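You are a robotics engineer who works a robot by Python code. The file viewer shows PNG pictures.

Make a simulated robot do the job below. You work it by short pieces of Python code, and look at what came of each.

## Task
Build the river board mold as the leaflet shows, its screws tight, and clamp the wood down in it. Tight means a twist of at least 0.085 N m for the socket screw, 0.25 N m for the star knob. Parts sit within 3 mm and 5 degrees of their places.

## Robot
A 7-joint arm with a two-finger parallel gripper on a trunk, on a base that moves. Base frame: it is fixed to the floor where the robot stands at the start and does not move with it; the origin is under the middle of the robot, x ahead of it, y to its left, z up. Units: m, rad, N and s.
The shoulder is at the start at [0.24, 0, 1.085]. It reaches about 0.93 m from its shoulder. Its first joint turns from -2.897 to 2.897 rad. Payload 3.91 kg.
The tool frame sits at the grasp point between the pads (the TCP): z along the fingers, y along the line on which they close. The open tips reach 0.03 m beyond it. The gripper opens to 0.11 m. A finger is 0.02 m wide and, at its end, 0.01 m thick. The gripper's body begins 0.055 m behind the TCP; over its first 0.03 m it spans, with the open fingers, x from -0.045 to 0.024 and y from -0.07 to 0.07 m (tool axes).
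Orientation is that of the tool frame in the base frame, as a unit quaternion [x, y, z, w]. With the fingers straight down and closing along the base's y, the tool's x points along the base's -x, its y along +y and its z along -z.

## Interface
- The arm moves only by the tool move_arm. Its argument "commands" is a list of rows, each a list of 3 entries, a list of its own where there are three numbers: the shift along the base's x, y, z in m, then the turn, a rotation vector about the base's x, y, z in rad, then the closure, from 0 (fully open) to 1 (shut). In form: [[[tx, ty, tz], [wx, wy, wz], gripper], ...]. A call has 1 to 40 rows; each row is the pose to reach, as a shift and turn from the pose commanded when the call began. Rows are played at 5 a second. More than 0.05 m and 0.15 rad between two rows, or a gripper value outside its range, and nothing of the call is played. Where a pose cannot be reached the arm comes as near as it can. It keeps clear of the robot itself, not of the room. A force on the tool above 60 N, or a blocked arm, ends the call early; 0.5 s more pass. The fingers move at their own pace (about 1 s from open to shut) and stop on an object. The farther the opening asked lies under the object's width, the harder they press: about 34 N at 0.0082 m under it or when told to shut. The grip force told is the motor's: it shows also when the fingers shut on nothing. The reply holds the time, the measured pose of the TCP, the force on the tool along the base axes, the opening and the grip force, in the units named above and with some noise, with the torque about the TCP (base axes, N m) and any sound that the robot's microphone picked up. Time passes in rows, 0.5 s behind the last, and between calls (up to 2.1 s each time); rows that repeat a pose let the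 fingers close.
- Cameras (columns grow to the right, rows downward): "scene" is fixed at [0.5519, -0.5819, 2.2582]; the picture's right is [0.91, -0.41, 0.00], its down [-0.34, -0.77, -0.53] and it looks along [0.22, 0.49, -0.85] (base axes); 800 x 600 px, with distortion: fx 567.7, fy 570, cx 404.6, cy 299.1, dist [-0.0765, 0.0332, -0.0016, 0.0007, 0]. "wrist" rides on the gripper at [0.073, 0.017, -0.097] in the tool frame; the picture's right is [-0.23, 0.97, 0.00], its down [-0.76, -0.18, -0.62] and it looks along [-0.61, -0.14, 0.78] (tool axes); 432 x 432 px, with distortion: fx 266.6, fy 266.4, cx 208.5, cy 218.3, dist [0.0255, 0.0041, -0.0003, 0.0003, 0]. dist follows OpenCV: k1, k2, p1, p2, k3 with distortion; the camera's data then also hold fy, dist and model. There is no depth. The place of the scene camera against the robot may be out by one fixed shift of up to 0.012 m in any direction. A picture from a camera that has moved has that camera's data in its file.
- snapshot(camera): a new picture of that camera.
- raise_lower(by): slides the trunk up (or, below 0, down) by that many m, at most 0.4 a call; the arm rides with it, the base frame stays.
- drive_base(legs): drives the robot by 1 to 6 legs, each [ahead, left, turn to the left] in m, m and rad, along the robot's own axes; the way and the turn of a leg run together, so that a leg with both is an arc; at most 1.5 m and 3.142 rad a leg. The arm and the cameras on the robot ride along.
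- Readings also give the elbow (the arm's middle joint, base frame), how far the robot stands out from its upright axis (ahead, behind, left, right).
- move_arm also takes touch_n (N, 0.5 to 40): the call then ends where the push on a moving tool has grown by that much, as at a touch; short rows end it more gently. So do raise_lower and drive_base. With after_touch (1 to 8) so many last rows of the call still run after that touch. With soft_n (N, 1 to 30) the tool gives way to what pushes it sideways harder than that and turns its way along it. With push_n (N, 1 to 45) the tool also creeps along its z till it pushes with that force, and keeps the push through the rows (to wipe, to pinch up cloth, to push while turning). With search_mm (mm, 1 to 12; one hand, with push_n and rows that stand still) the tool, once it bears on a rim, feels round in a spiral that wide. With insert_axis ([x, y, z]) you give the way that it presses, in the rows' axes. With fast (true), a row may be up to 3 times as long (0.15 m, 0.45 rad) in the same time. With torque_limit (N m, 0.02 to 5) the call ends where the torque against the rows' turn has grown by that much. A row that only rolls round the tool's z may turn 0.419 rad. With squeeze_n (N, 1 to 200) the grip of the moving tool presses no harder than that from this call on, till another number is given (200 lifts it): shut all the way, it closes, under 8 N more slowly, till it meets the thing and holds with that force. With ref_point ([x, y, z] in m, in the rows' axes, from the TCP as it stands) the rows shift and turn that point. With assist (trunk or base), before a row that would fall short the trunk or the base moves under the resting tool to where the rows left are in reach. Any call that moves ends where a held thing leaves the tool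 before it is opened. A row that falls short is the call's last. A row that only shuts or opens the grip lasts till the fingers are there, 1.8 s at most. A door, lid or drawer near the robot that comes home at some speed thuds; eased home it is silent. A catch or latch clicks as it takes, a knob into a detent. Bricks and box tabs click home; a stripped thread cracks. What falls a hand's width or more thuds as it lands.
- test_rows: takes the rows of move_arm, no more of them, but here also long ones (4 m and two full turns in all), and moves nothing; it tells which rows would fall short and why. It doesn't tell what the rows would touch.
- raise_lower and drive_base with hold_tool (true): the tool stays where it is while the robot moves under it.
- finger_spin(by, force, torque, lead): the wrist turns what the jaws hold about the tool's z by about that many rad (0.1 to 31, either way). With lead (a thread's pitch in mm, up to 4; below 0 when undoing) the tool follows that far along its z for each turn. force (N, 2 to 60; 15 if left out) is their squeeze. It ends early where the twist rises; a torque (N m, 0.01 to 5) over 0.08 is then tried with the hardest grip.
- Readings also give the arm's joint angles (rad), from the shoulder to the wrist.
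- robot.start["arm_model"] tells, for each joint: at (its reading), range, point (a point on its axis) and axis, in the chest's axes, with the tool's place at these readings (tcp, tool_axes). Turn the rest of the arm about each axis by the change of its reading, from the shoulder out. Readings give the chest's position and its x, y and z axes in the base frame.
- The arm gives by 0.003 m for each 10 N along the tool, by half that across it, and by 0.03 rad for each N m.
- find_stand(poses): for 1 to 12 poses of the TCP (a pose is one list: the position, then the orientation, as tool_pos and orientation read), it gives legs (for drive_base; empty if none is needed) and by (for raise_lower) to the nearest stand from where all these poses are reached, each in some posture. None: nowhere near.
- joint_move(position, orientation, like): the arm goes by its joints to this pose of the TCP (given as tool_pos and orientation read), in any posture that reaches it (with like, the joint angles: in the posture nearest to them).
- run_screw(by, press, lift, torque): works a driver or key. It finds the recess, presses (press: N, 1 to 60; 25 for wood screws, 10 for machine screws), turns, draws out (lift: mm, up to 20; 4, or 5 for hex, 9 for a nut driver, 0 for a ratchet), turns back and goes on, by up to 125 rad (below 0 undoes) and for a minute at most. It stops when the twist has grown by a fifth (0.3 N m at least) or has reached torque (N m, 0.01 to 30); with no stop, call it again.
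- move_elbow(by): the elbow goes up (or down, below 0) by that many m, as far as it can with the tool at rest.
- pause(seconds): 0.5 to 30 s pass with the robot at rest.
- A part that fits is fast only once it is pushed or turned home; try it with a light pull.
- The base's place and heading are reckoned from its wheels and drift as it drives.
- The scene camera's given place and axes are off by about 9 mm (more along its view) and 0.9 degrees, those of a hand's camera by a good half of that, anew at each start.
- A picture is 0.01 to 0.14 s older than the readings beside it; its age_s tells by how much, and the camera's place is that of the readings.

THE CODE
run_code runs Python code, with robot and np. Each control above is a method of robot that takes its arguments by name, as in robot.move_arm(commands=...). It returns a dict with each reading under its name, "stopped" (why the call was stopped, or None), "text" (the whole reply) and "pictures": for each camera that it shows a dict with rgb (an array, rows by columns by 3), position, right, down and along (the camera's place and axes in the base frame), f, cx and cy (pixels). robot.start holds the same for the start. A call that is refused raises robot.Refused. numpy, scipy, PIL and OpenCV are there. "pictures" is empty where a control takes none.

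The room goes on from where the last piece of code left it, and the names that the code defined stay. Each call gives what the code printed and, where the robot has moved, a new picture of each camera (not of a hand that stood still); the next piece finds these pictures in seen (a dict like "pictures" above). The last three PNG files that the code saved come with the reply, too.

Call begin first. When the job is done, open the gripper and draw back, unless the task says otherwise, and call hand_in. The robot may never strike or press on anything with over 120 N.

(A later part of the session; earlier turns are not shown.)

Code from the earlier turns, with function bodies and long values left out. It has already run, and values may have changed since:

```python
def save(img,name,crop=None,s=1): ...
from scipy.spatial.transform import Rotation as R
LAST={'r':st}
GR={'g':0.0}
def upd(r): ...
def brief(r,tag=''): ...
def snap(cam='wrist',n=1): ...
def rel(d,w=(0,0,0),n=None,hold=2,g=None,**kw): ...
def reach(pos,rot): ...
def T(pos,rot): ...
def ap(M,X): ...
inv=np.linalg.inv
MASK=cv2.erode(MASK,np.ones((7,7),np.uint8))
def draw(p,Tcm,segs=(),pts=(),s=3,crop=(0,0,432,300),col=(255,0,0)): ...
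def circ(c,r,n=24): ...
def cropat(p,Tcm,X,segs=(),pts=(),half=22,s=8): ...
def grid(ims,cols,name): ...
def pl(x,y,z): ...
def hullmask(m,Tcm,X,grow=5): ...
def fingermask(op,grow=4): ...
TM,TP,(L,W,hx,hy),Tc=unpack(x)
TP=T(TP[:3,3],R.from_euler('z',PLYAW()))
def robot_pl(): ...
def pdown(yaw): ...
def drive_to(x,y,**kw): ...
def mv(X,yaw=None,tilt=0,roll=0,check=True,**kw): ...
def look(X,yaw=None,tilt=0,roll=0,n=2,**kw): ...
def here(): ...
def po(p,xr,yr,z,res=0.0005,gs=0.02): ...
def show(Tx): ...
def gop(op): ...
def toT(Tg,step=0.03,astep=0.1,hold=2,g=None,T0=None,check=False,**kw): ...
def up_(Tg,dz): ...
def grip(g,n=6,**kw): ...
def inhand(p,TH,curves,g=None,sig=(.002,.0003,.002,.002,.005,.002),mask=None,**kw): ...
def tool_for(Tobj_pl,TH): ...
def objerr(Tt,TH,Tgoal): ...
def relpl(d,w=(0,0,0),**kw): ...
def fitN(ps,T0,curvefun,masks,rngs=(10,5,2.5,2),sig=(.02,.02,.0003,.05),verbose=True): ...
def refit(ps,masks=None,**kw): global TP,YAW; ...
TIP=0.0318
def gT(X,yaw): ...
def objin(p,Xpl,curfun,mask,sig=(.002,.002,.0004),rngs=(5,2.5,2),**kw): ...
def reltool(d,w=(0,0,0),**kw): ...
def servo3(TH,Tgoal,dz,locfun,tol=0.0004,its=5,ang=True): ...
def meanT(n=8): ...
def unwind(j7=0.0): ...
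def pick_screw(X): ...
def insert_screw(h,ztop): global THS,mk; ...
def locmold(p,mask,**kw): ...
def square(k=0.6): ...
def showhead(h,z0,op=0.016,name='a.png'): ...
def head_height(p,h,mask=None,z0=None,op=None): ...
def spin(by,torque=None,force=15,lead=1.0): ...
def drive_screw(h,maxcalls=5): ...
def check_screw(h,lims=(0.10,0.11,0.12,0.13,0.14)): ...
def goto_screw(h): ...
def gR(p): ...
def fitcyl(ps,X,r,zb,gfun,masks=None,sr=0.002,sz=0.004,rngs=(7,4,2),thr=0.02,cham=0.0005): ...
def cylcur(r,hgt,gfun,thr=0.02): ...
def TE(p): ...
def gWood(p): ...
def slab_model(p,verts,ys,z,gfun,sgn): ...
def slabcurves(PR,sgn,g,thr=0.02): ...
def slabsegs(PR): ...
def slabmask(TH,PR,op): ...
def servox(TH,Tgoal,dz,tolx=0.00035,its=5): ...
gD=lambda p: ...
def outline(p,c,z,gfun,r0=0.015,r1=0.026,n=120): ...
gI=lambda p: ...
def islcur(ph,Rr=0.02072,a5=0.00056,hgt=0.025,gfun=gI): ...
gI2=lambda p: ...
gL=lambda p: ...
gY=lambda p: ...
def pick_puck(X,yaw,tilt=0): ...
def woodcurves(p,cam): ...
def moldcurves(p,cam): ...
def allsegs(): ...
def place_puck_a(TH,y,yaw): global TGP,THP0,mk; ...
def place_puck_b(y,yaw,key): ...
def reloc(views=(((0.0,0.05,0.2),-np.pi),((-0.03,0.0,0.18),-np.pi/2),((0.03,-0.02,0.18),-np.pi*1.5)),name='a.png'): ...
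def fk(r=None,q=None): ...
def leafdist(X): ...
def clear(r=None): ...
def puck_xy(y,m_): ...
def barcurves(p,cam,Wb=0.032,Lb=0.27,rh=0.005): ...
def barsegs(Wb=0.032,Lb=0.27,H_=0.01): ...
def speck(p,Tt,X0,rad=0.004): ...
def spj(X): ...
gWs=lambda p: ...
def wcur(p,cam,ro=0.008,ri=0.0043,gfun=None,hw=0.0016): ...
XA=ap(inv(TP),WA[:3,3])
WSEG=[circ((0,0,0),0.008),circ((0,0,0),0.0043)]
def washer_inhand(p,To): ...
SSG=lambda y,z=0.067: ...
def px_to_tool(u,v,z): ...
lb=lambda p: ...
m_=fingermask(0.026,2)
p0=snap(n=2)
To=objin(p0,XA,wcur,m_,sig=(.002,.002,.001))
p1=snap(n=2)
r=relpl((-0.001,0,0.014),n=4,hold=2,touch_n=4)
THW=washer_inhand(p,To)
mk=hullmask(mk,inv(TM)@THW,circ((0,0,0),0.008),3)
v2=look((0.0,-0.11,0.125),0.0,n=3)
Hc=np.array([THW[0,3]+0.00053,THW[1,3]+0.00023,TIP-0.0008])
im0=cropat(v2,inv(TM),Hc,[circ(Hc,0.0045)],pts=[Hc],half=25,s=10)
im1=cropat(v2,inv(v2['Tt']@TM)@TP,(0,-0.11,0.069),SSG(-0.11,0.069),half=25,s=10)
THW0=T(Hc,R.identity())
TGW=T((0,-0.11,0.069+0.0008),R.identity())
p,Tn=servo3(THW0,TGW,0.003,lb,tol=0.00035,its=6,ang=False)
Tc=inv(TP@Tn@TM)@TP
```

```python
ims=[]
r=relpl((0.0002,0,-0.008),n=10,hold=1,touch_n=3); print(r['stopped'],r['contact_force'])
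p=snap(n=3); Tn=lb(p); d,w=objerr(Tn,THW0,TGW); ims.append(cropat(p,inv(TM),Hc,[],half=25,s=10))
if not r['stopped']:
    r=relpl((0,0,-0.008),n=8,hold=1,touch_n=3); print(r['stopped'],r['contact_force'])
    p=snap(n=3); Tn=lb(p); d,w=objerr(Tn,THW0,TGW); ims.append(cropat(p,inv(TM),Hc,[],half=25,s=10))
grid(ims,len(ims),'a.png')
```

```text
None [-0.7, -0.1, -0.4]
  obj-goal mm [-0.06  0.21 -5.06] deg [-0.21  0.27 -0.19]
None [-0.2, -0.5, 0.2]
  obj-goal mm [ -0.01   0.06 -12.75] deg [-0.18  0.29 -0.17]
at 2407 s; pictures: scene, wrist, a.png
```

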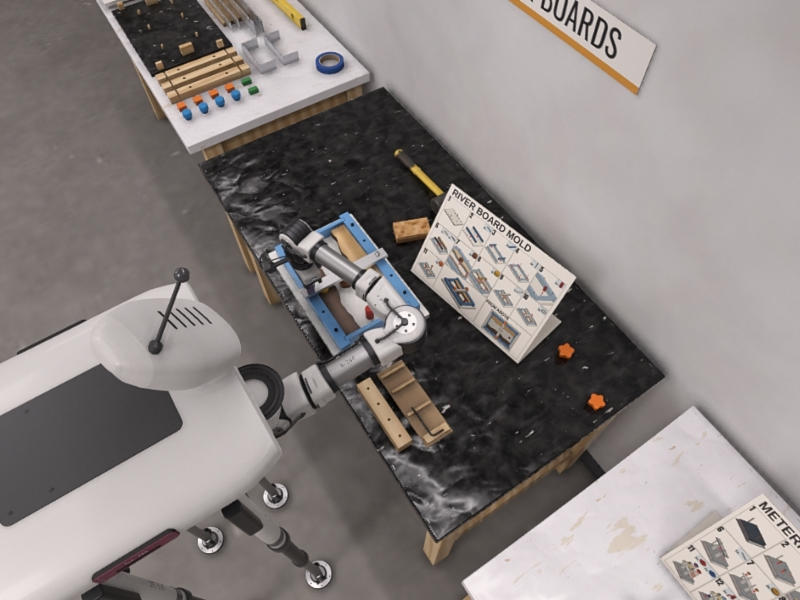

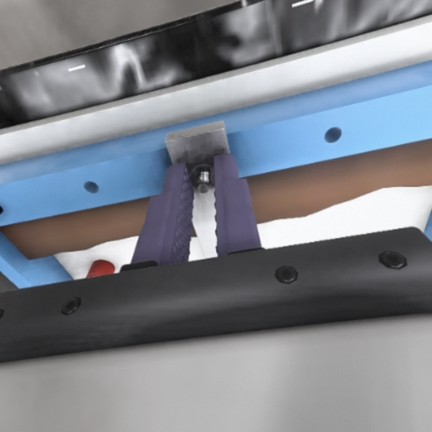

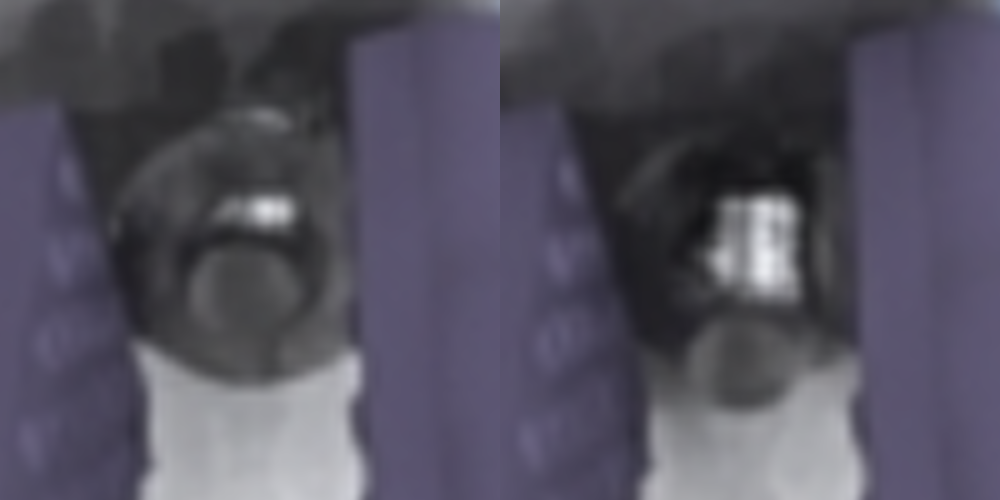

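```python
r=relpl((0,0,-0.006),n=8,hold=1,touch_n=3); print(r['stopped'],r['contact_force'])
p=snap(n=2); objerr(lb(p),THW0,TGW)
grip(gop(0.026),n=6)
relpl((0,0,0.035),n=4,hold=2)
pw=snap(n=3); im0=cropat(pw,inv(TE(pw)@TM)@TP,(0,-0.11,0.058),[],half=30,s=8)
relpl((0,0,0.03),n=2,hold=0); grip(0.0,n=5)
pv=look((0.0,0.0,0.16),-np.pi/2,n=3)
grid([im0]+[cropat(pv,inv(TE(pv)@TM)@TP,(0,y,0.058),[],half=30,s=8) for y in(-.11,.11)],3,'a.png')
mv((0.30,-0.02,0.17),-np.pi/2); mv((0.45,-0.02,0.17),-2.1)
drive_to(0.46,-0.50); clear()
```

```text
stopped in row 6: the force on the tool changed by as much as was asked; the commanded pose now lies on the row's line, as far along as the tool got [-0.4, 0.9, 0.3]
  obj-goal mm [  0.03  -0.   -15.37] deg [-0.12  0.18 -0.2 ]
 t 2410.2 pos [0.6731, 0.2921, 0.9642] q [-0.056, 0.998, 0.002, -0.001] F [-0.3, 1.4, -0.1] T [-0.01, -0.03, 0.02] open 0.0263 gf 0.0 stopped None
    ['mean force: [-0.17, 0.03, 0.14]', "joints allow a turn about the tool's z of: [4.363, -1.745]", 'stops so far: 2, the hardest at 73 N']
 t 2414.7 pos [0.6723, 0.2919, 1.0291] q [-0.056, 0.998, 0.0, 0.002] F [0.2, 0.4, 0.0] T [0.0, 0.04, 0.01] open 0.1099 gf 0.1 stopped None
    ['mean force: [0.03, -0.18, -0.05]', "joints allow a turn about the tool's z of: [4.363, -1.745]", 'stops so far: 2, the hardest at 73 N']
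 t 2424.8 pos [0.9442, -0.2555, 1.0491] q [0.837, 0.548, -0.002, 0.0] F [0.1, 0.2, 0.2] T [-0.03, 0.01, 0.03] open 0.1099 gf 0.0 stopped None
    ['stops so far: 2, the hardest at 73 N']
legs [[0.11709325023269647, -0.12825186866795132, 0.0]] dt 1.8 now (array([ 0.4561, -0.5018]), np.float64(0.009674843711697023)) [0.673, 0.34, 0.34, 0.414]
clear of leaflet: upper arm 0.564 forearm axis 0.365 wrist axis 0.330 hand 0.216 | hand ymax 0.178 elbow [ 0.794 -0.186  0.313] wrist [0.575 0.095 0.376]
at 2425 s; pictures: scene, wrist, a.png
```

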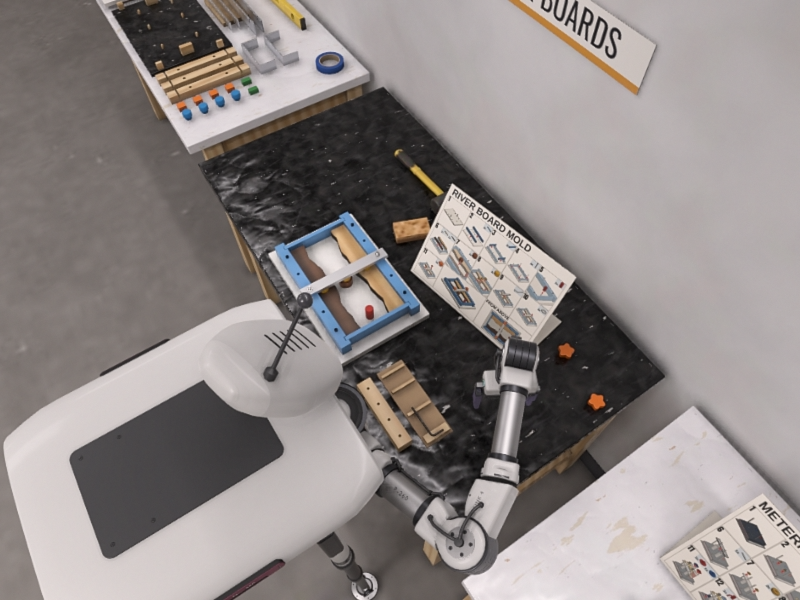

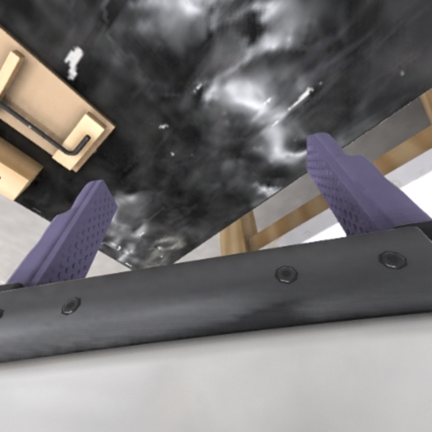

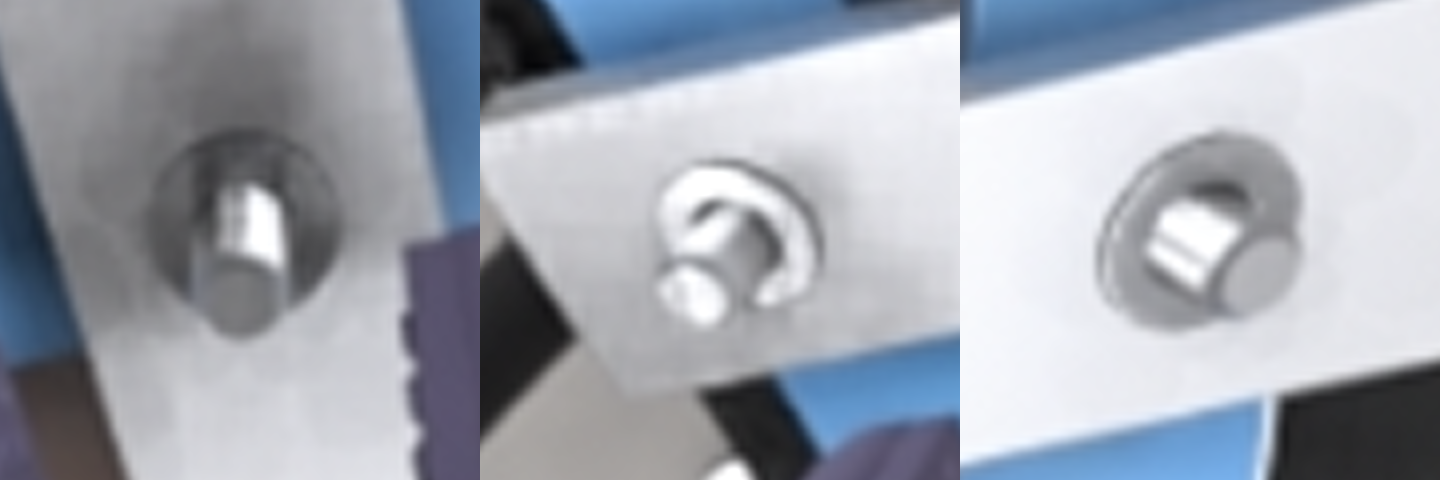

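```python
mv((0.35,0.02,0.2),-np.pi)
ps=[look((0.10,0.04,0.2),-np.pi),look((-0.01,0.05,0.2),-np.pi),look((0.03,0.0,0.18),-np.pi/2)]
refit(ps,rngs=(24,16,8,4,2.5,2)); print(robot_pl())
mv((0.35,0.02,0.2),-np.pi/2); mv((0.64,0.12,0.18),-np.pi/2)
k1=look((0.70,0.33,0.075),-np.pi/2); clear()
k2=look((0.671,0.31,0.075),-np.pi); clear()
k3=look((0.671,0.356,0.075),-np.pi); clear()
print(LAST['r']['joint angles'])
save(np.hstack([p['rgb'][:300] for p in (k1,k2,k3)]),'a.png',s=1.3)
grid([po(p,(0.635,0.705),(0.32,0.39),0.008,0.00015,0.01)[:460,:460] for p in (k1,k2,k3)],3,'b.png')
```

```text
fitN n [301, 366, 173] cost 97.4 shift mm [ 0.08 -0.6   0.04] yaw -0.11 sd [0.29 0.28 0.2 ] 0.04
(array([ 0.4576, -0.4993]), np.float64(0.011473530590356426))
clear of leaflet: upper arm 0.471 forearm axis 0.268 wrist axis 0.253 hand 0.150 | hand ymax 0.407 elbow [ 0.729 -0.028  0.26 ] wrist [0.7   0.332 0.281]
clear of leaflet: upper arm 0.493 forearm axis 0.246 wrist axis 0.228 hand 0.134 | hand ymax 0.405 elbow [ 0.739 -0.043  0.277] wrist [0.67  0.312 0.282]
clear of leaflet: upper arm 0.444 forearm axis 0.234 wrist axis 0.221 hand 0.138 | hand ymax 0.452 elbow [ 0.704 -0.002  0.269] wrist [0.671 0.358 0.28 ]
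[0.881, 1.726, -1.641, 1.061, -1.398, 1.585, 0.188]
at 2449 s; pictures: scene, wrist, a.png, b.png
```

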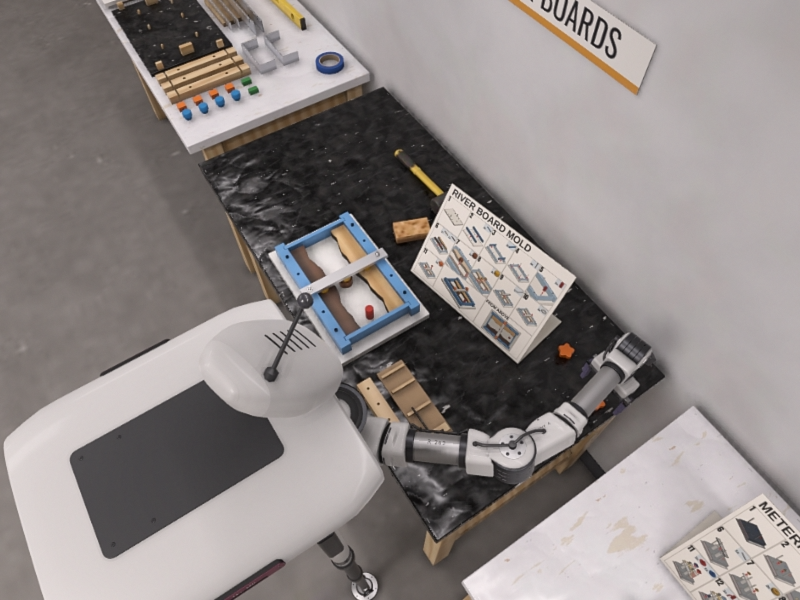

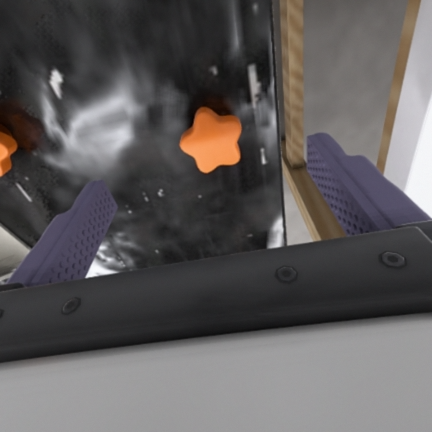

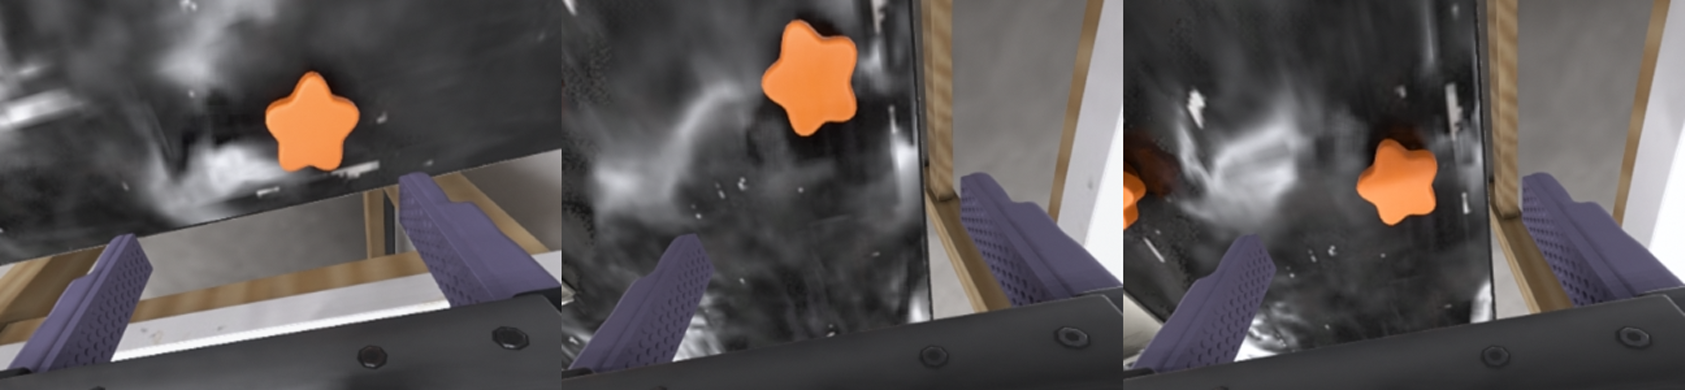

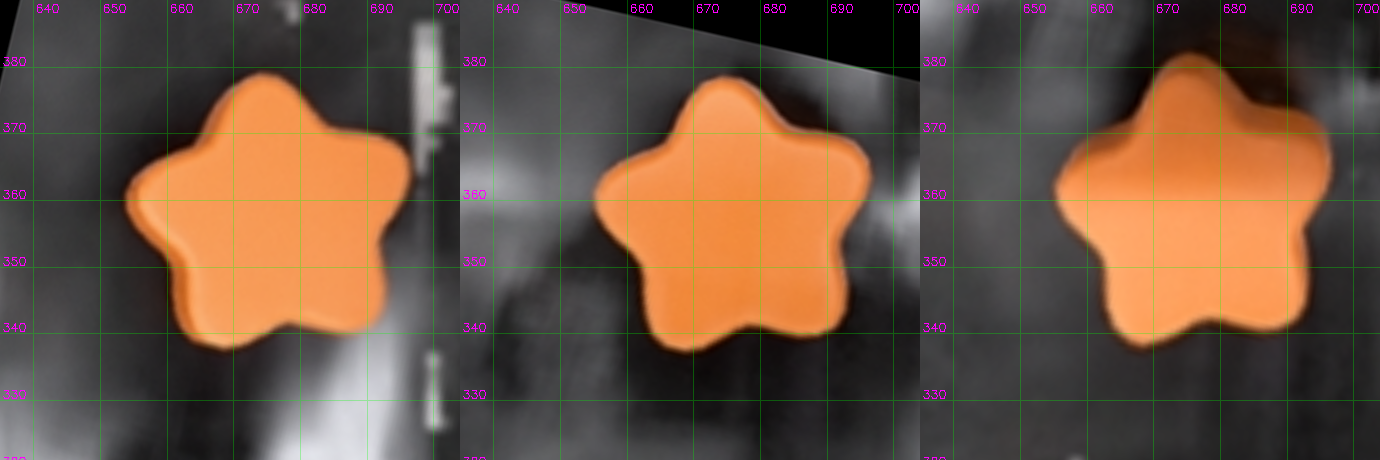

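```python
c=np.array([0.6765,0.3572])
for it in range(3):
    th,rr=outline(k2,c,0.007,gR,r0=0.012,r1=0.026,n=120); c=c+2*np.array([np.mean(rr*np.cos(th)),np.mean(rr*np.sin(th))])
F=np.fft.rfft(rr)/len(rr); print((c*1000).round(2),'R',round(F[0].real*1000,2),[(k,round(float(2000*abs(F[k])),2),round(float(-np.degrees(np.angle(F[k]))/k),1)) for k in (2,3,4,5,6,10,15)])
ph0=-np.angle(F[5])/5; KR0=F[0].real; KA=2*abs(F[5])
def starpts(n=100,z=0.0):
    t=np.arange(n)/n*2*np.pi; r_=KR0+KA*np.cos(5*t); return np.c_[r_*np.cos(t),r_*np.sin(t),0*t+z]
def kcur(p,cam,hs=0.012):
    X=starpts(); D=np.roll(X,-1,0)-np.roll(X,1,0); D/=np.linalg.norm(D,axis=1)[:,None]; N=np.c_[D[:,1],-D[:,0],0*D[:,0]]
    face=((cam-X)[:,:2]*N[:,:2]).sum(1)/np.linalg.norm((cam-X)[:,:2],axis=1); a=face<-0.2
    return [dict(X=X[a],D=D[a],I=-N[a],sign=1,g=gR(p),thr=0.02)]
TK=fitN([k1,k2,k3],TP@T((c[0],c[1],0.007),R.from_euler('z',ph0)),kcur,[MASK]*3,rngs=(5,2.5,2),sig=(.003,.003,.004,.1)); show(TK)
mv((0.66,0.28,0.10),-np.pi/2)
for yw,tl in((-0.6,-40),(-0.9,-40)): print(reach(pl(0.635,0.29,0.035),pdown(yw)*R.from_euler('y',np.radians(tl))))
```

```text
[676.34 356.76] R 18.87 [(2, 0.07, 59.7), (3, 0.03, 56.3), (4, 0.04, 39.4), (5, 2.83, 24.9), (6, 0.06, -27.4), (10, 0.05, 7.7), (15, 0.03, -7.0)]
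fitN n [54, 67, 51] cost 3.3 shift mm [ 0.25  0.26 -0.25] yaw -0.27 sd [0.28 0.29 0.52] 0.27
[676.46 357.09   6.75] [ 0.    0.   24.68]
every row is in reach
every row is in reach
at 2453 s; pictures: scene, wrist
```

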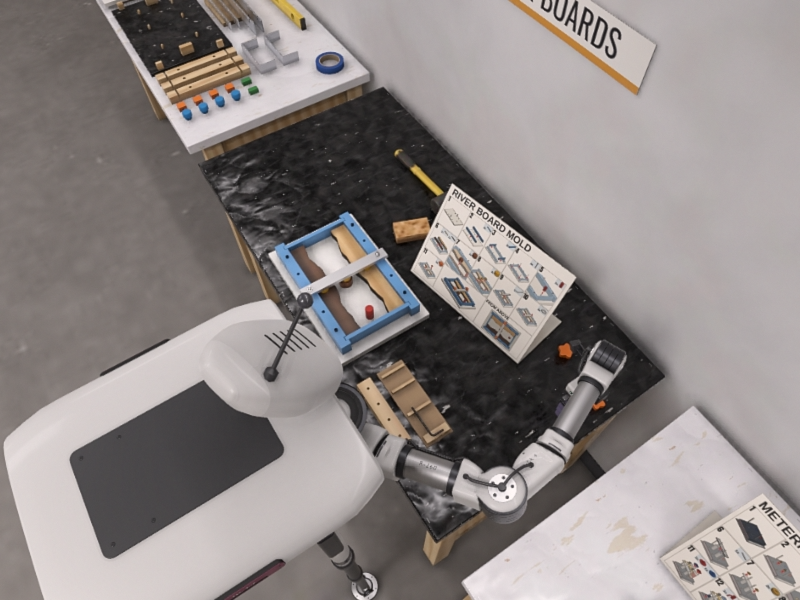

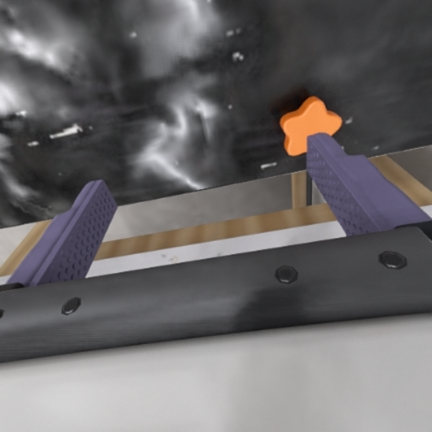

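```python
mv((0.645,0.30,0.09),-0.6,tilt=-35); clear()
ks=look((0.645,0.31,0.045),-0.6,tilt=-35,n=4,touch_n=5); clear()
KSEG=lambda hs=0.012,H_=0.027,rh=0.009:[np.vstack([starpts(z=z),starpts(z=z)[:1]]) for z in(0,-hs)]+[circ((0,0,-H_),rh)]
Tc=inv(TE(ks)@TM)@TK
grid([cropat(ks,Tc,(0,0,-0.01),sg,half=50,s=7) for sg in([],KSEG())],2,'a.png')
mv((0.645,0.30,0.09),-0.6,tilt=-20)
```

```text
clear of leaflet: upper arm 0.539 forearm axis 0.226 wrist axis 0.195 hand 0.098 | hand ymax 0.362 elbow [ 0.768 -0.102  0.298] wrist [0.578 0.203 0.258]
clear of leaflet: upper arm 0.527 forearm axis 0.200 wrist axis 0.173 hand 0.087 | hand ymax 0.369 elbow [ 0.768 -0.09   0.275] wrist [0.578 0.211 0.211]
at 2459 s; pictures: scene, wrist, a.png
```

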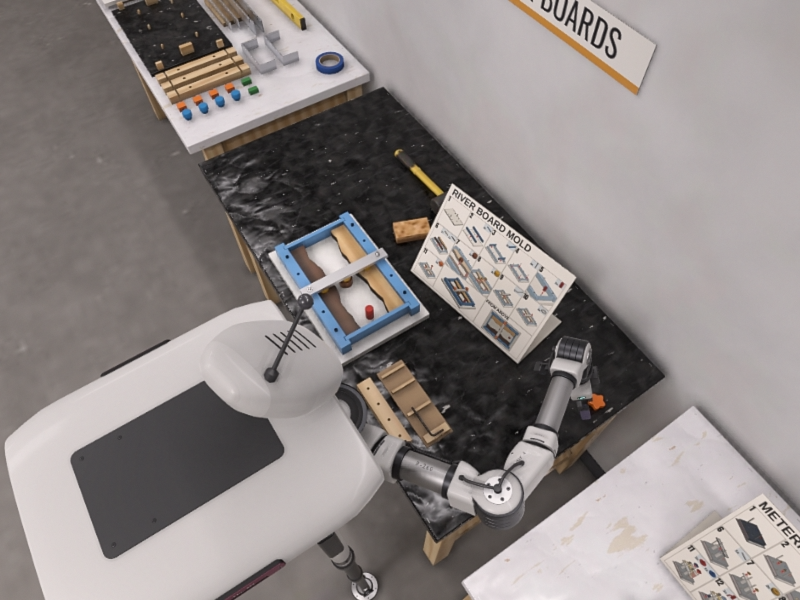

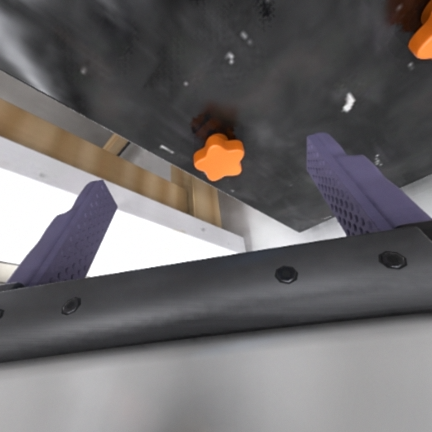

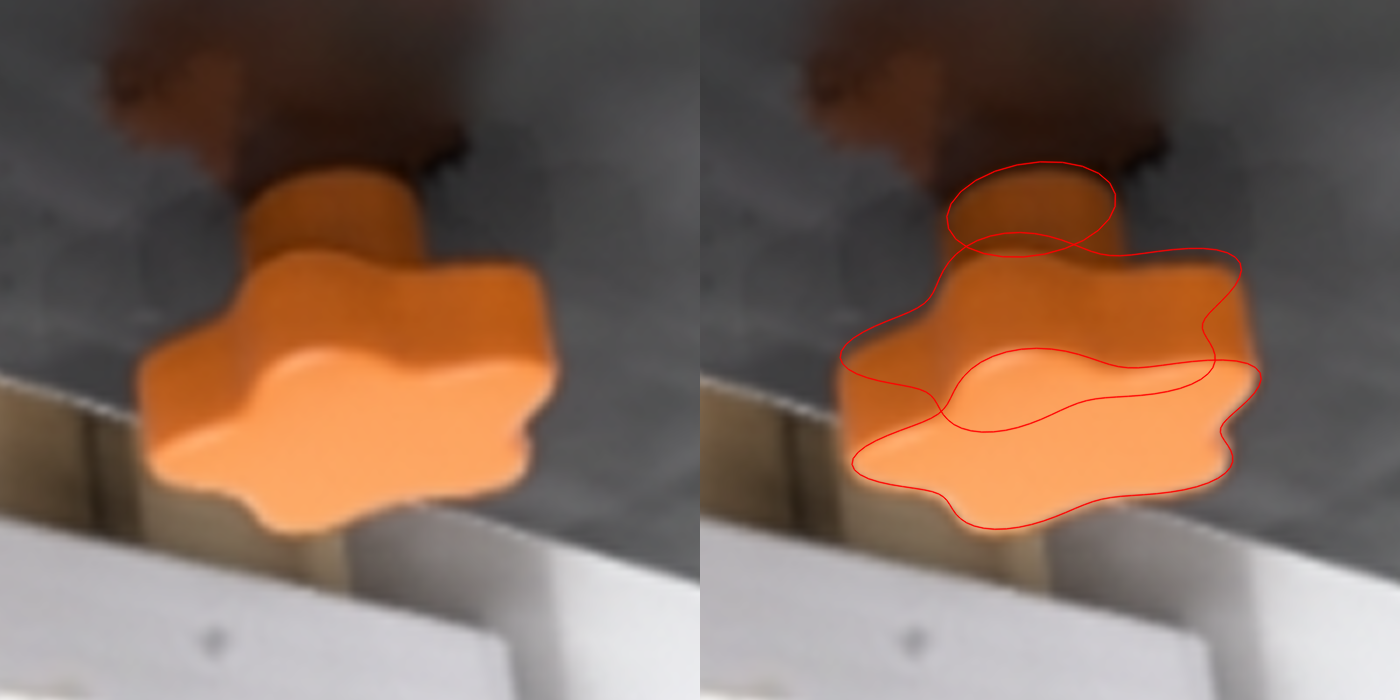

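```python
MK=inv(TP)@TK; phK=np.arctan2(MK[1,0],MK[0,0]); yK=-np.pi+phK-np.radians(18)
mv((0.67,0.33,0.10),-np.pi/2)
Tg=gT((MK[0,3],MK[1,3],MK[2,3]+TIP-0.013),yK)
toT(up_(Tg,0.04),g=gop(0.062),hold=2,check=True); grip(gop(0.062),n=4)
toT(up_(Tg,0.02),hold=2,step=0.01,touch_n=4); square(0.7)
m_=fingermask(0.062,3)
def knob_in(p,TKw,m_,sz=0.0004):
    T0=inv(TE(p))@TKw; cam=ap(inv(T0),TM[:3,3])
    return inhand(p,T0,kcur(p,cam),sig=(.002,.002,sz,.002,.002,.05),mask=m_,rngs=(5,2.5,2),verbose=False)
for i in range(3):
    p=snap(n=2); To=knob_in(p,TK,m_); o=To[:3,3]; print((o*1000).round(2),np.degrees(np.arctan2(To[1,0],To[0,0])).round(1),np.degrees((inv(TP)@TE(p))[:2,2]).round(2))
    if np.abs(o[:2]).max()<0.0005 or i==2: break
    reltool((o[0]*(1 if i==0 else .7),o[1]*(1 if i==0 else .7),0),hold=2)
r=reltool((0,0,o[2]-(TIP-0.013)),n=5,hold=2,touch_n=4); print(r['stopped'])
p=snap(n=2); To=knob_in(p,TK,m_); print((To[:3,3]*1000).round(2))
save(cropat(p,inv(TM)@To,(0,0,0),KSEG(0.011),half=70,s=5),'a.png')
```

```text
t 2466.2 pos [1.2139, -0.3292, 0.9456] q [0.993, 0.115, 0.0, 0.001] F [0.4, 0.9, -0.7] T [0.0, 0.02, 0.0] open 0.0616 gf 0.1 stopped None
    ['mean force: [0.18, 0.08, 0.1]', "joints allow a turn about the tool's z of: [2.967, -2.967]", 'stops so far: 2, the hardest at 73 N']
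[-0.35  0.84 37.62] 72.0 [0.19 0.08]
[-0.02 -0.06 38.15] 72.0 [0.15 0.1 ]
None
[ 0.22 -0.16 18.03]
at 2471 s; pictures: scene, wrist, a.png
```

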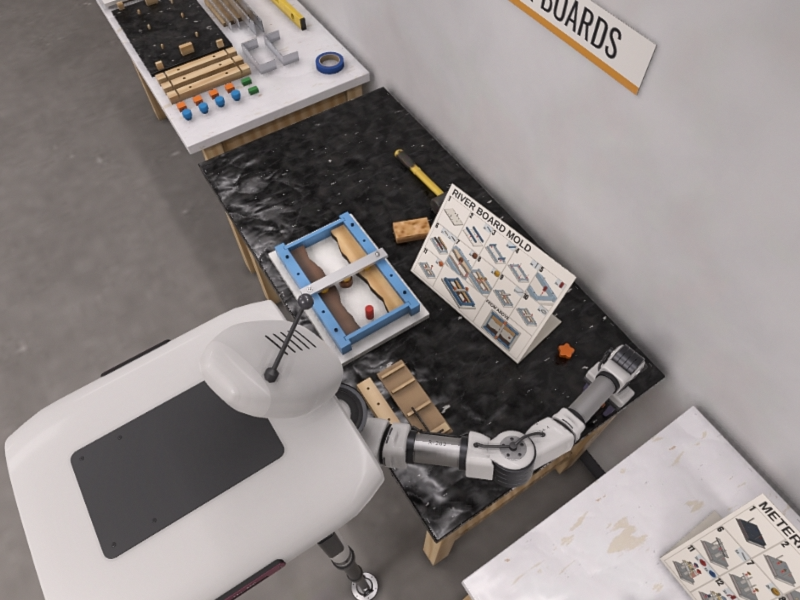

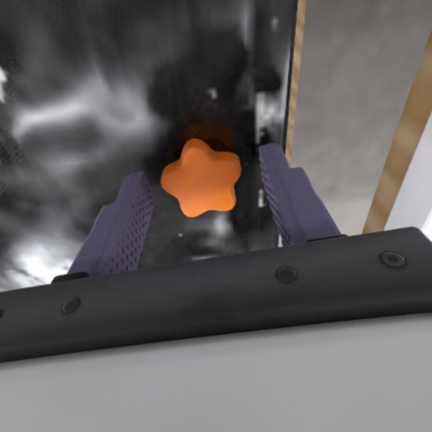

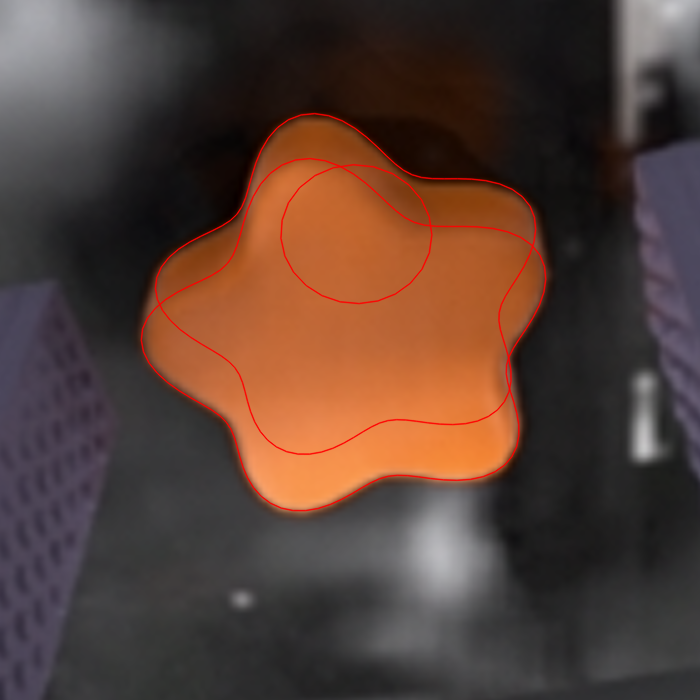

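```python
r=grip(1.0,n=7,squeeze_n=20); op=r['opening']
r=relpl((0,0,0.03),n=4,hold=2); brief(r)
def kcur2(p,cam,hs=0.0107):
    X=starpts(); D=np.roll(X,-1,0)-np.roll(X,1,0); D/=np.linalg.norm(D,axis=1)[:,None]; N=np.c_[D[:,1],-D[:,0],0*D[:,0]]
    face=((cam-X)[:,:2]*N[:,:2]).sum(1)/np.linalg.norm((cam-X)[:,:2],axis=1); a=face<-0.2; b=(face>0.3)&((X[:,:2]@cam[:2])>0.3*0.019*np.linalg.norm(cam[:2]))
    return [dict(X=X[a],D=D[a],I=-N[a],sign=1,g=gR(p),thr=0.02),dict(X=X[b]-[0,0,hs],D=D[b],I=-N[b],sign=1,g=gR(p),thr=0.02)]
def knob_held(p,T0,op,sr=0.03):
    cam=ap(inv(T0),TM[:3,3]); return inhand(p,T0,kcur2(p,cam),sig=(.002,.002,.0006,sr,sr,.2),mask=fingermask(op+0.001,2),rngs=(6,3,2))
To2=inhand(p,To,kcur2(p,ap(inv(To),TM[:3,3])),sig=(.002,.002,.0006,.03,.03,.2),mask=m_,rngs=(4,2.5,2)); print('before',To2.round(4))
p=snap(n=3); THK=knob_held(p,To,op); print(THK.round(4))
save(cropat(p,inv(TM)@THK,(0,0,0),KSEG(0.011),half=70,s=5),'a.png')
```

```text
t 2473.2 pos [1.214, -0.3276, 0.9036] q [0.993, 0.115, 0.0, 0.001] F [-0.7, 0.0, -0.5] T [0.0, 0.0, 0.0] open 0.0412 gf 19.6 stopped None
    ['mean force: [0.04, -0.06, 0.0]', "joints allow a turn about the tool's z of: [2.967, -2.967]", 'stops so far: 2, the hardest at 73 N']
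 t 2474.5 pos [1.2153, -0.3279, 0.9328] q [0.993, 0.115, 0.0, 0.001] F [0.1, 0.0, 0.1] T [0.0, 0.0, 0.01] open 0.0412 gf 19.8 stopped None
    ['mean force: [0.07, -0.06, -0.22]', "joints allow a turn about the tool's z of: [2.967, -2.967]", 'stops so far: 2, the hardest at 73 N']
inhand n [51, 29] cost 2.3 x(1e-3) [ -0.26  -0.35  -0.62 -10.53  -0.77  -2.71] sd [ 0.13  0.15  0.31 14.1  18.76  8.25]
before [[ 0.3136  0.9495  0.011  -0.0002]
 [ 0.9495 -0.3136 -0.0007 -0.0003]
 [ 0.0028  0.0106 -0.9999  0.0186]
 [ 0.      0.      0.      1.    ]]
inhand n [38, 27] cost 4.8 x(1e-3) [ -0.12  -0.41  -0.9  -12.19 -11.01  -1.24] sd [ 0.14  0.16  0.37 16.38 18.09  8.4 ]
[[ 0.3151  0.949   0.0093 -0.0002]
 [ 0.949  -0.315  -0.0109 -0.0001]
 [-0.0074  0.0123 -0.9999  0.0189]
 [ 0.      0.      0.      1.    ]]
at 2475 s; pictures: scene, wrist, a.png
```

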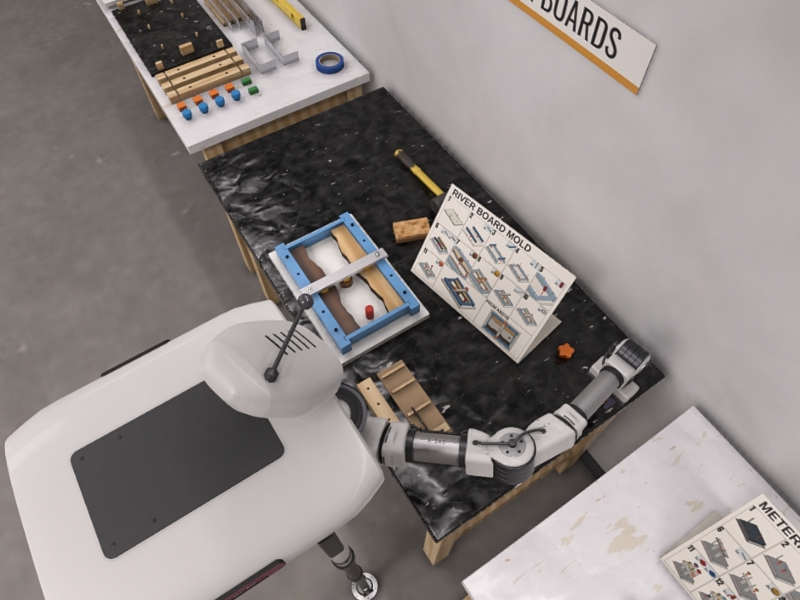

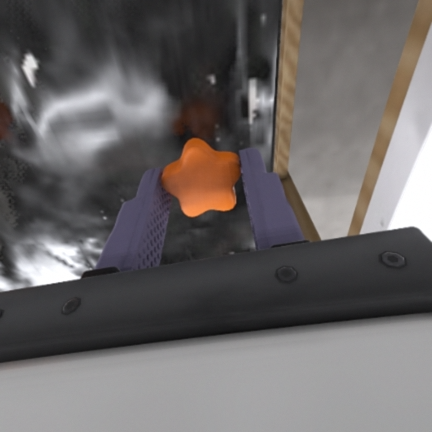

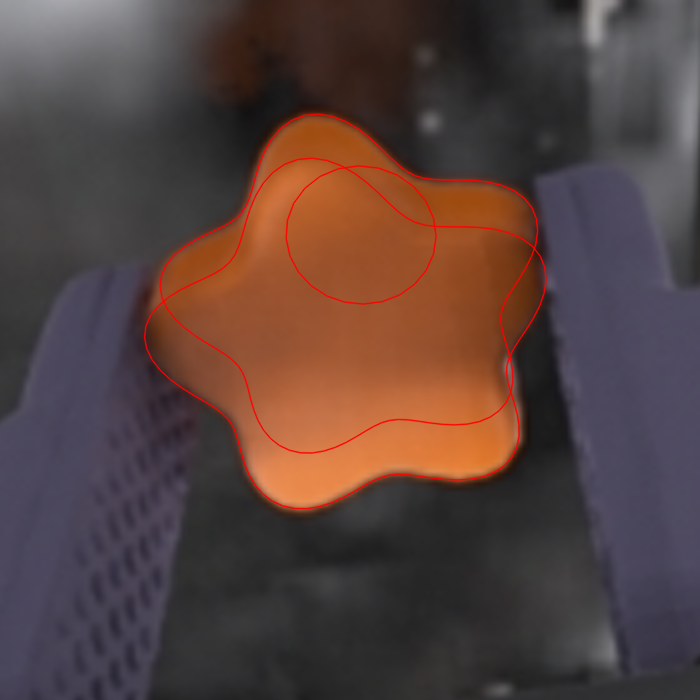

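```python
relpl((0,0,0.06),hold=0)
mv((0.63,0.10,0.16),-np.pi); mv((0.35,0.03,0.17),-np.pi); mv((0.0,0.11,0.16),-np.pi,hold=1); clear()
def knob_align(TH,y,yaw,hub):
    global mk,THK0,TGK
    mk=hullmask(fingermask(0.042,3),inv(TM)@TH,np.vstack([circ((0,0,0),0.023),circ((0,0,-0.012),0.023),circ((0,0,-0.027),0.01)]),4)
    THK0=T(hub,R.identity()); THK0[:3,:3]=(inv(gT((0,0,0),yaw))@TP)[:3,:3]
    TGK=T((0.0002,y,0.069),R.identity())
    toT(up_(tool_for(TGK,THK0),0.015),hold=1,step=0.015,touch_n=5); square(0.7)
    toT(up_(tool_for(TGK,THK0),0.005),hold=2,step=0.01,touch_n=4)
    p,Tn=servo3(THK0,TGK,0.004,lb,tol=0.00035,its=6,ang=False)
    save(draw(p,inv(TP@Tn@TM)@TP,allsegs(),s=3),'a.png'); print(LAST['r']['joint angles'])
knob_align(THK,0.11,-np.pi,(0.0,-0.0001,0.0457))
```

```text
clear of leaflet: upper arm 0.321 forearm axis 0.261 wrist axis 0.229 hand 0.116 | hand ymax 0.205 elbow [0.357 0.07  0.326] wrist [-0.001  0.108  0.366]
  obj-goal mm [ 0.11 -1.21  1.31] deg [ 0.23  0.09 -0.12]
  obj-goal mm [-0.07  0.21  0.06] deg [ 0.21  0.02 -0.12]
[-0.159, 1.817, -1.578, 1.405, -1.328, 1.602, 1.581]
at 2487 s; pictures: scene, wrist, a.png
```

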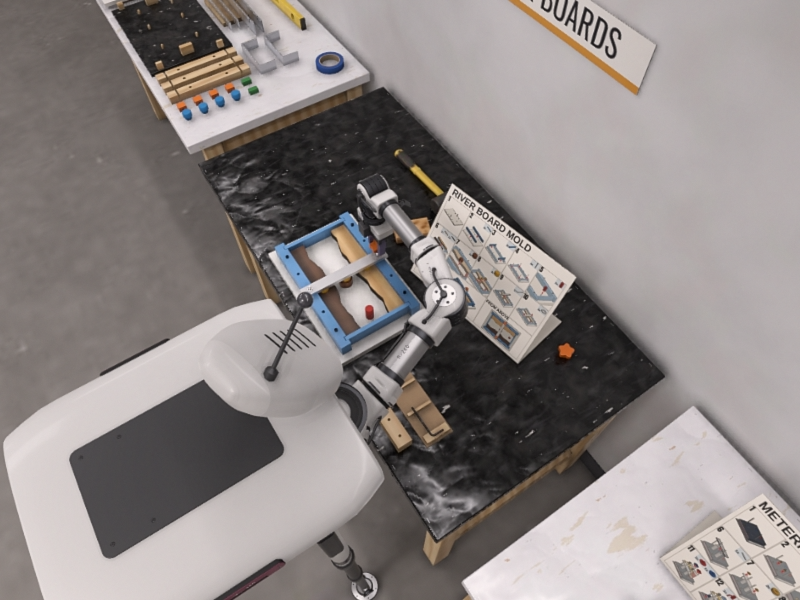

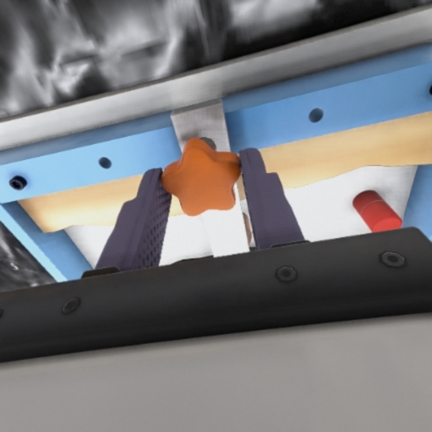

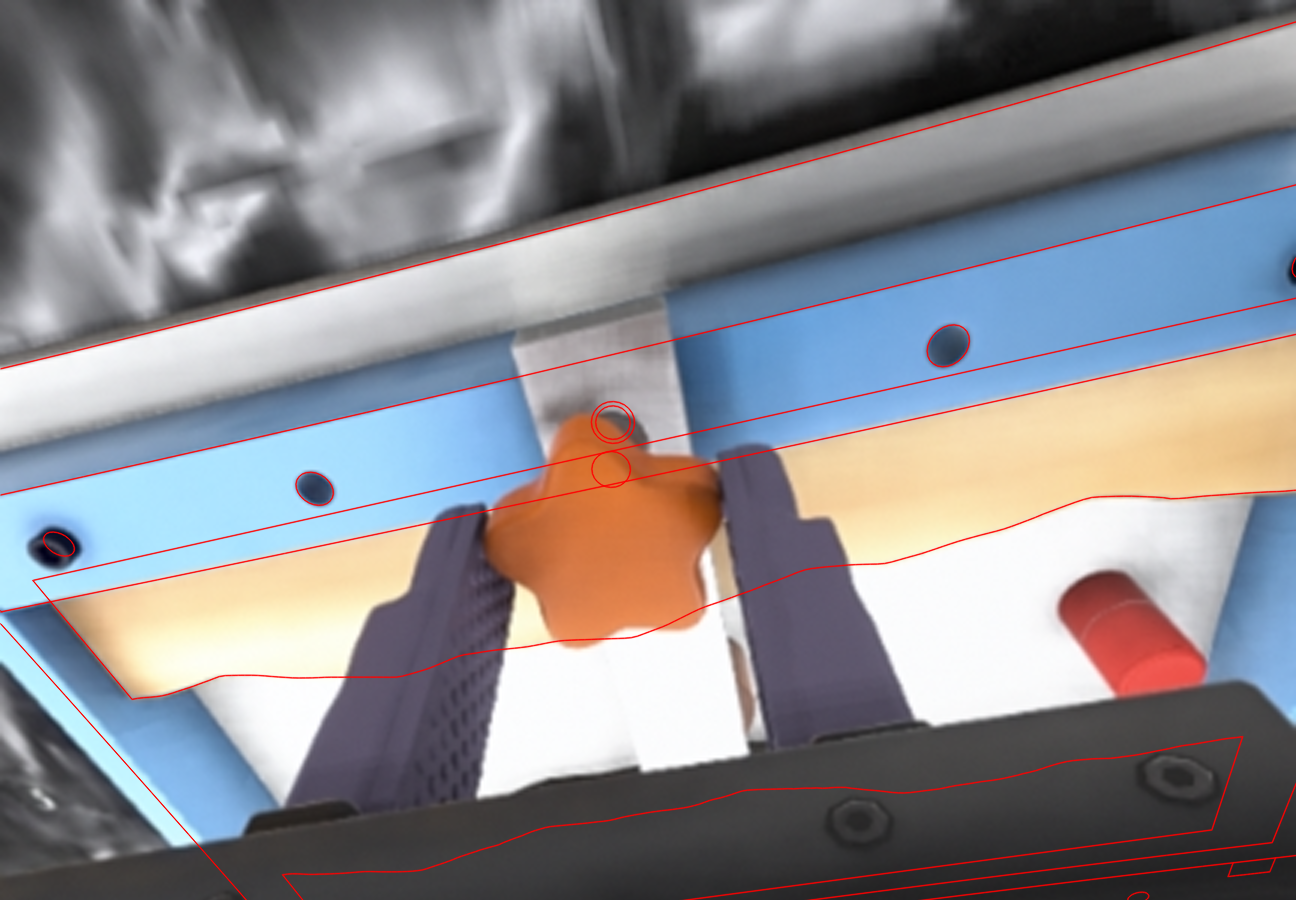

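```python
relpl((0,0,0.006),hold=0)
rel((0,0,0),(0,0,np.pi+1.0),n=14,hold=2); square(0.7)
yw=1.0
THK0[:3,:3]=(inv(gT((0,0,0),yw))@TP)[:3,:3]
p,Tn=servo3(THK0,TGK,0.004,lambda p:locmold(p,mk,rngs=(6,3,2)),tol=0.00035,its=6,ang=False)
print(LAST['r']['joint angles'])
r=relpl((0,0,-0.010),n=12,hold=1,touch_n=4); brief(r)
p=snap(n=3); Tn=lb(p); objerr(Tn,THK0,TGK)
TH2=knob_held(p,THK,0.041)
```

```text
locate n [31, 24, 0, 0, 0, 0, 14, 0, 0, 0, 0, 0, 0, 0, 0, 0, 0, 39, 0] cost 7.9 x(1e-3) [ 0.23  0.46 -0.16  0.49 -0.53  1.36] sd [0.12 0.14 0.25 1.02 1.11 0.73]
  obj-goal mm [0.77 0.1  5.78] deg [-0.09  0.08 -0.17]
locate n [24, 0, 0, 0, 0, 14, 0, 0, 0, 0, 0, 0, 0, 0, 0, 0, 39, 0] cost 6.7 x(1e-3) [ 0.12  0.96 -0.13 -0.48 -0.09  0.15] sd [0.12 0.14 0.26 1.15 1.15 0.74]
  obj-goal mm [-0.23  0.54 -0.88] deg [-0.18  0.06 -0.21]
locate n [24, 0, 0, 0, 0, 14, 0, 0, 0, 0, 0, 0, 0, 0, 0, 0, 39, 0] cost 7.3 x(1e-3) [ 0.01  1.02  0.16 -0.54 -0.18  0.58] sd [0.12 0.14 0.26 1.15 1.15 0.75]
  obj-goal mm [ 0.64 -0.12  0.16] deg [-0.14  0.06 -0.21]
locate n [24, 0, 0, 0, 0, 14, 0, 0, 0, 0, 0, 0, 0, 0, 0, 0, 39, 0] cost 7.0 x(1e-3) [ 0.03  1.06  0.17 -0.55 -0.18  0.55] sd [0.12 0.14 0.26 1.15 1.15 0.75]
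  obj-goal mm [ 0.63 -0.1   0.15] deg [-0.15  0.07 -0.22]
locate n [24, 0, 0, 0, 0, 14, 0, 0, 0, 0, 0, 0, 0, 0, 0, 0, 39, 0] cost 6.2 x(1e-3) [-0.08  1.14 -0.   -0.59 -0.27  1.12] sd [0.12 0.14 0.26 1.15 1.15 0.75]
  obj-goal mm [-0.19  0.54 -0.08] deg [-0.17  0.04 -0.2 ]
locate n [24, 0, 0, 0, 0, 14, 0, 0, 0, 0, 0, 0, 0, 0, 0, 0, 39, 0] cost 5.4 x(1e-3) [-0.39 -0.04 -0.38 -0.29 -0.2   0.48] sd [0.12 0.14 0.26 1.15 1.15 0.74]
  obj-goal mm [-0.82 -0.34 -0.1 ] deg [-0.15  0.07 -0.21]
[-0.173, 1.682, -1.421, 1.396, -1.484, 1.737, -2.541]
 t 2498.2 pos [0.893, 0.317, 0.9871] q [-0.527, 0.85, 0.001, 0.0] F [0.3, -0.1, -0.4] T [0.03, -0.04, -0.03] open 0.0412 gf 19.3 stopped None
    ["joints allow a turn about the tool's z of: [5.585, -0.349]", 'stops so far: 2, the hardest at 73 N']
  obj-goal mm [-0.2  -0.17 -5.35] deg [-0.16  0.11 -0.18]
inhand n [38, 27] cost 6.4 x(1e-3) [ -0.29  -0.33  -0.89  -7.44 -14.82   6.78] sd [ 0.14  0.15  0.37 16.36 17.98  8.36]
at 2498 s; pictures: scene, wrist
```

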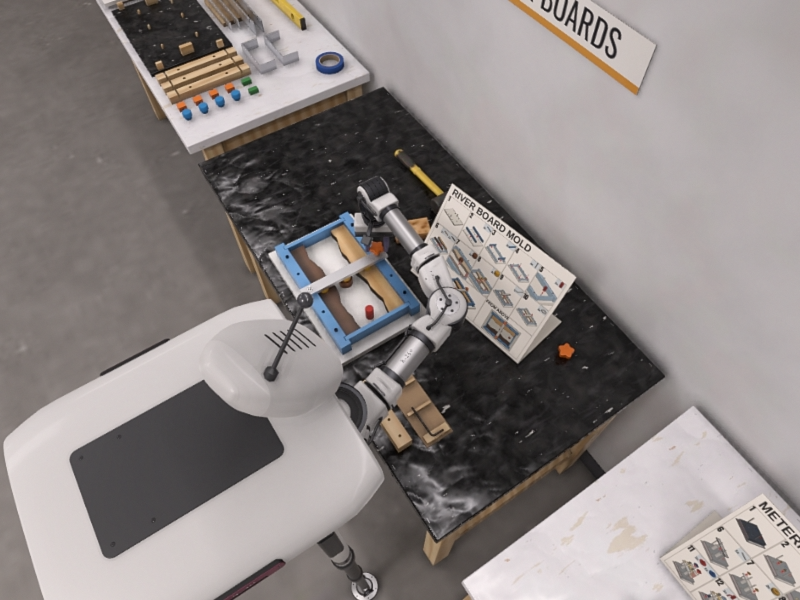

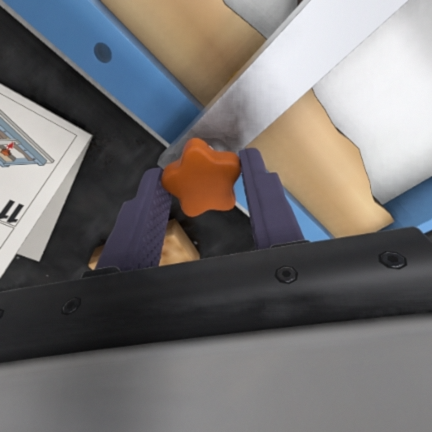

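```python
r=relpl((0,0,-0.006),n=8,hold=1,touch_n=4); brief(r); print(meanT(2))
p=snap(n=3); Tn=lb(p); objerr(Tn,THK0,TGK)
TH2=knob_held(p,THK,0.041)
```

```text
t 2500.5 pos [0.8922, 0.3169, 0.9839] q [-0.527, 0.85, 0.0, 0.0] F [0.3, -1.1, 0.6] T [-0.05, -0.04, -0.01] open 0.0412 gf 19.2 stopped stopped in row 9: the force on the tool changed by as much as was asked; the commanded pose now lies on the row's line, as far along as the tool got
    ["joints allow a turn about the tool's z of: [5.585, -0.349]", 'stops so far: 2, the hardest at 73 N', "stopped in row 9: the force on the tool changed by as much as was asked; the commanded pose now lies on the row's line, as far along as the tool got"]
(array([-0.04 , -0.055, -0.01 ]), array([ 0.64, -0.34,  0.05]))
  obj-goal mm [ 0.29  0.05 -9.92] deg [-0.03  0.01 -0.27]
inhand n [37, 27] cost 5.7 x(1e-3) [ -0.17  -0.13  -0.83  -9.76 -14.36   7.93] sd [ 0.14  0.15  0.37 16.38 17.99  8.33]
at 2502 s; pictures: scene, wrist
```

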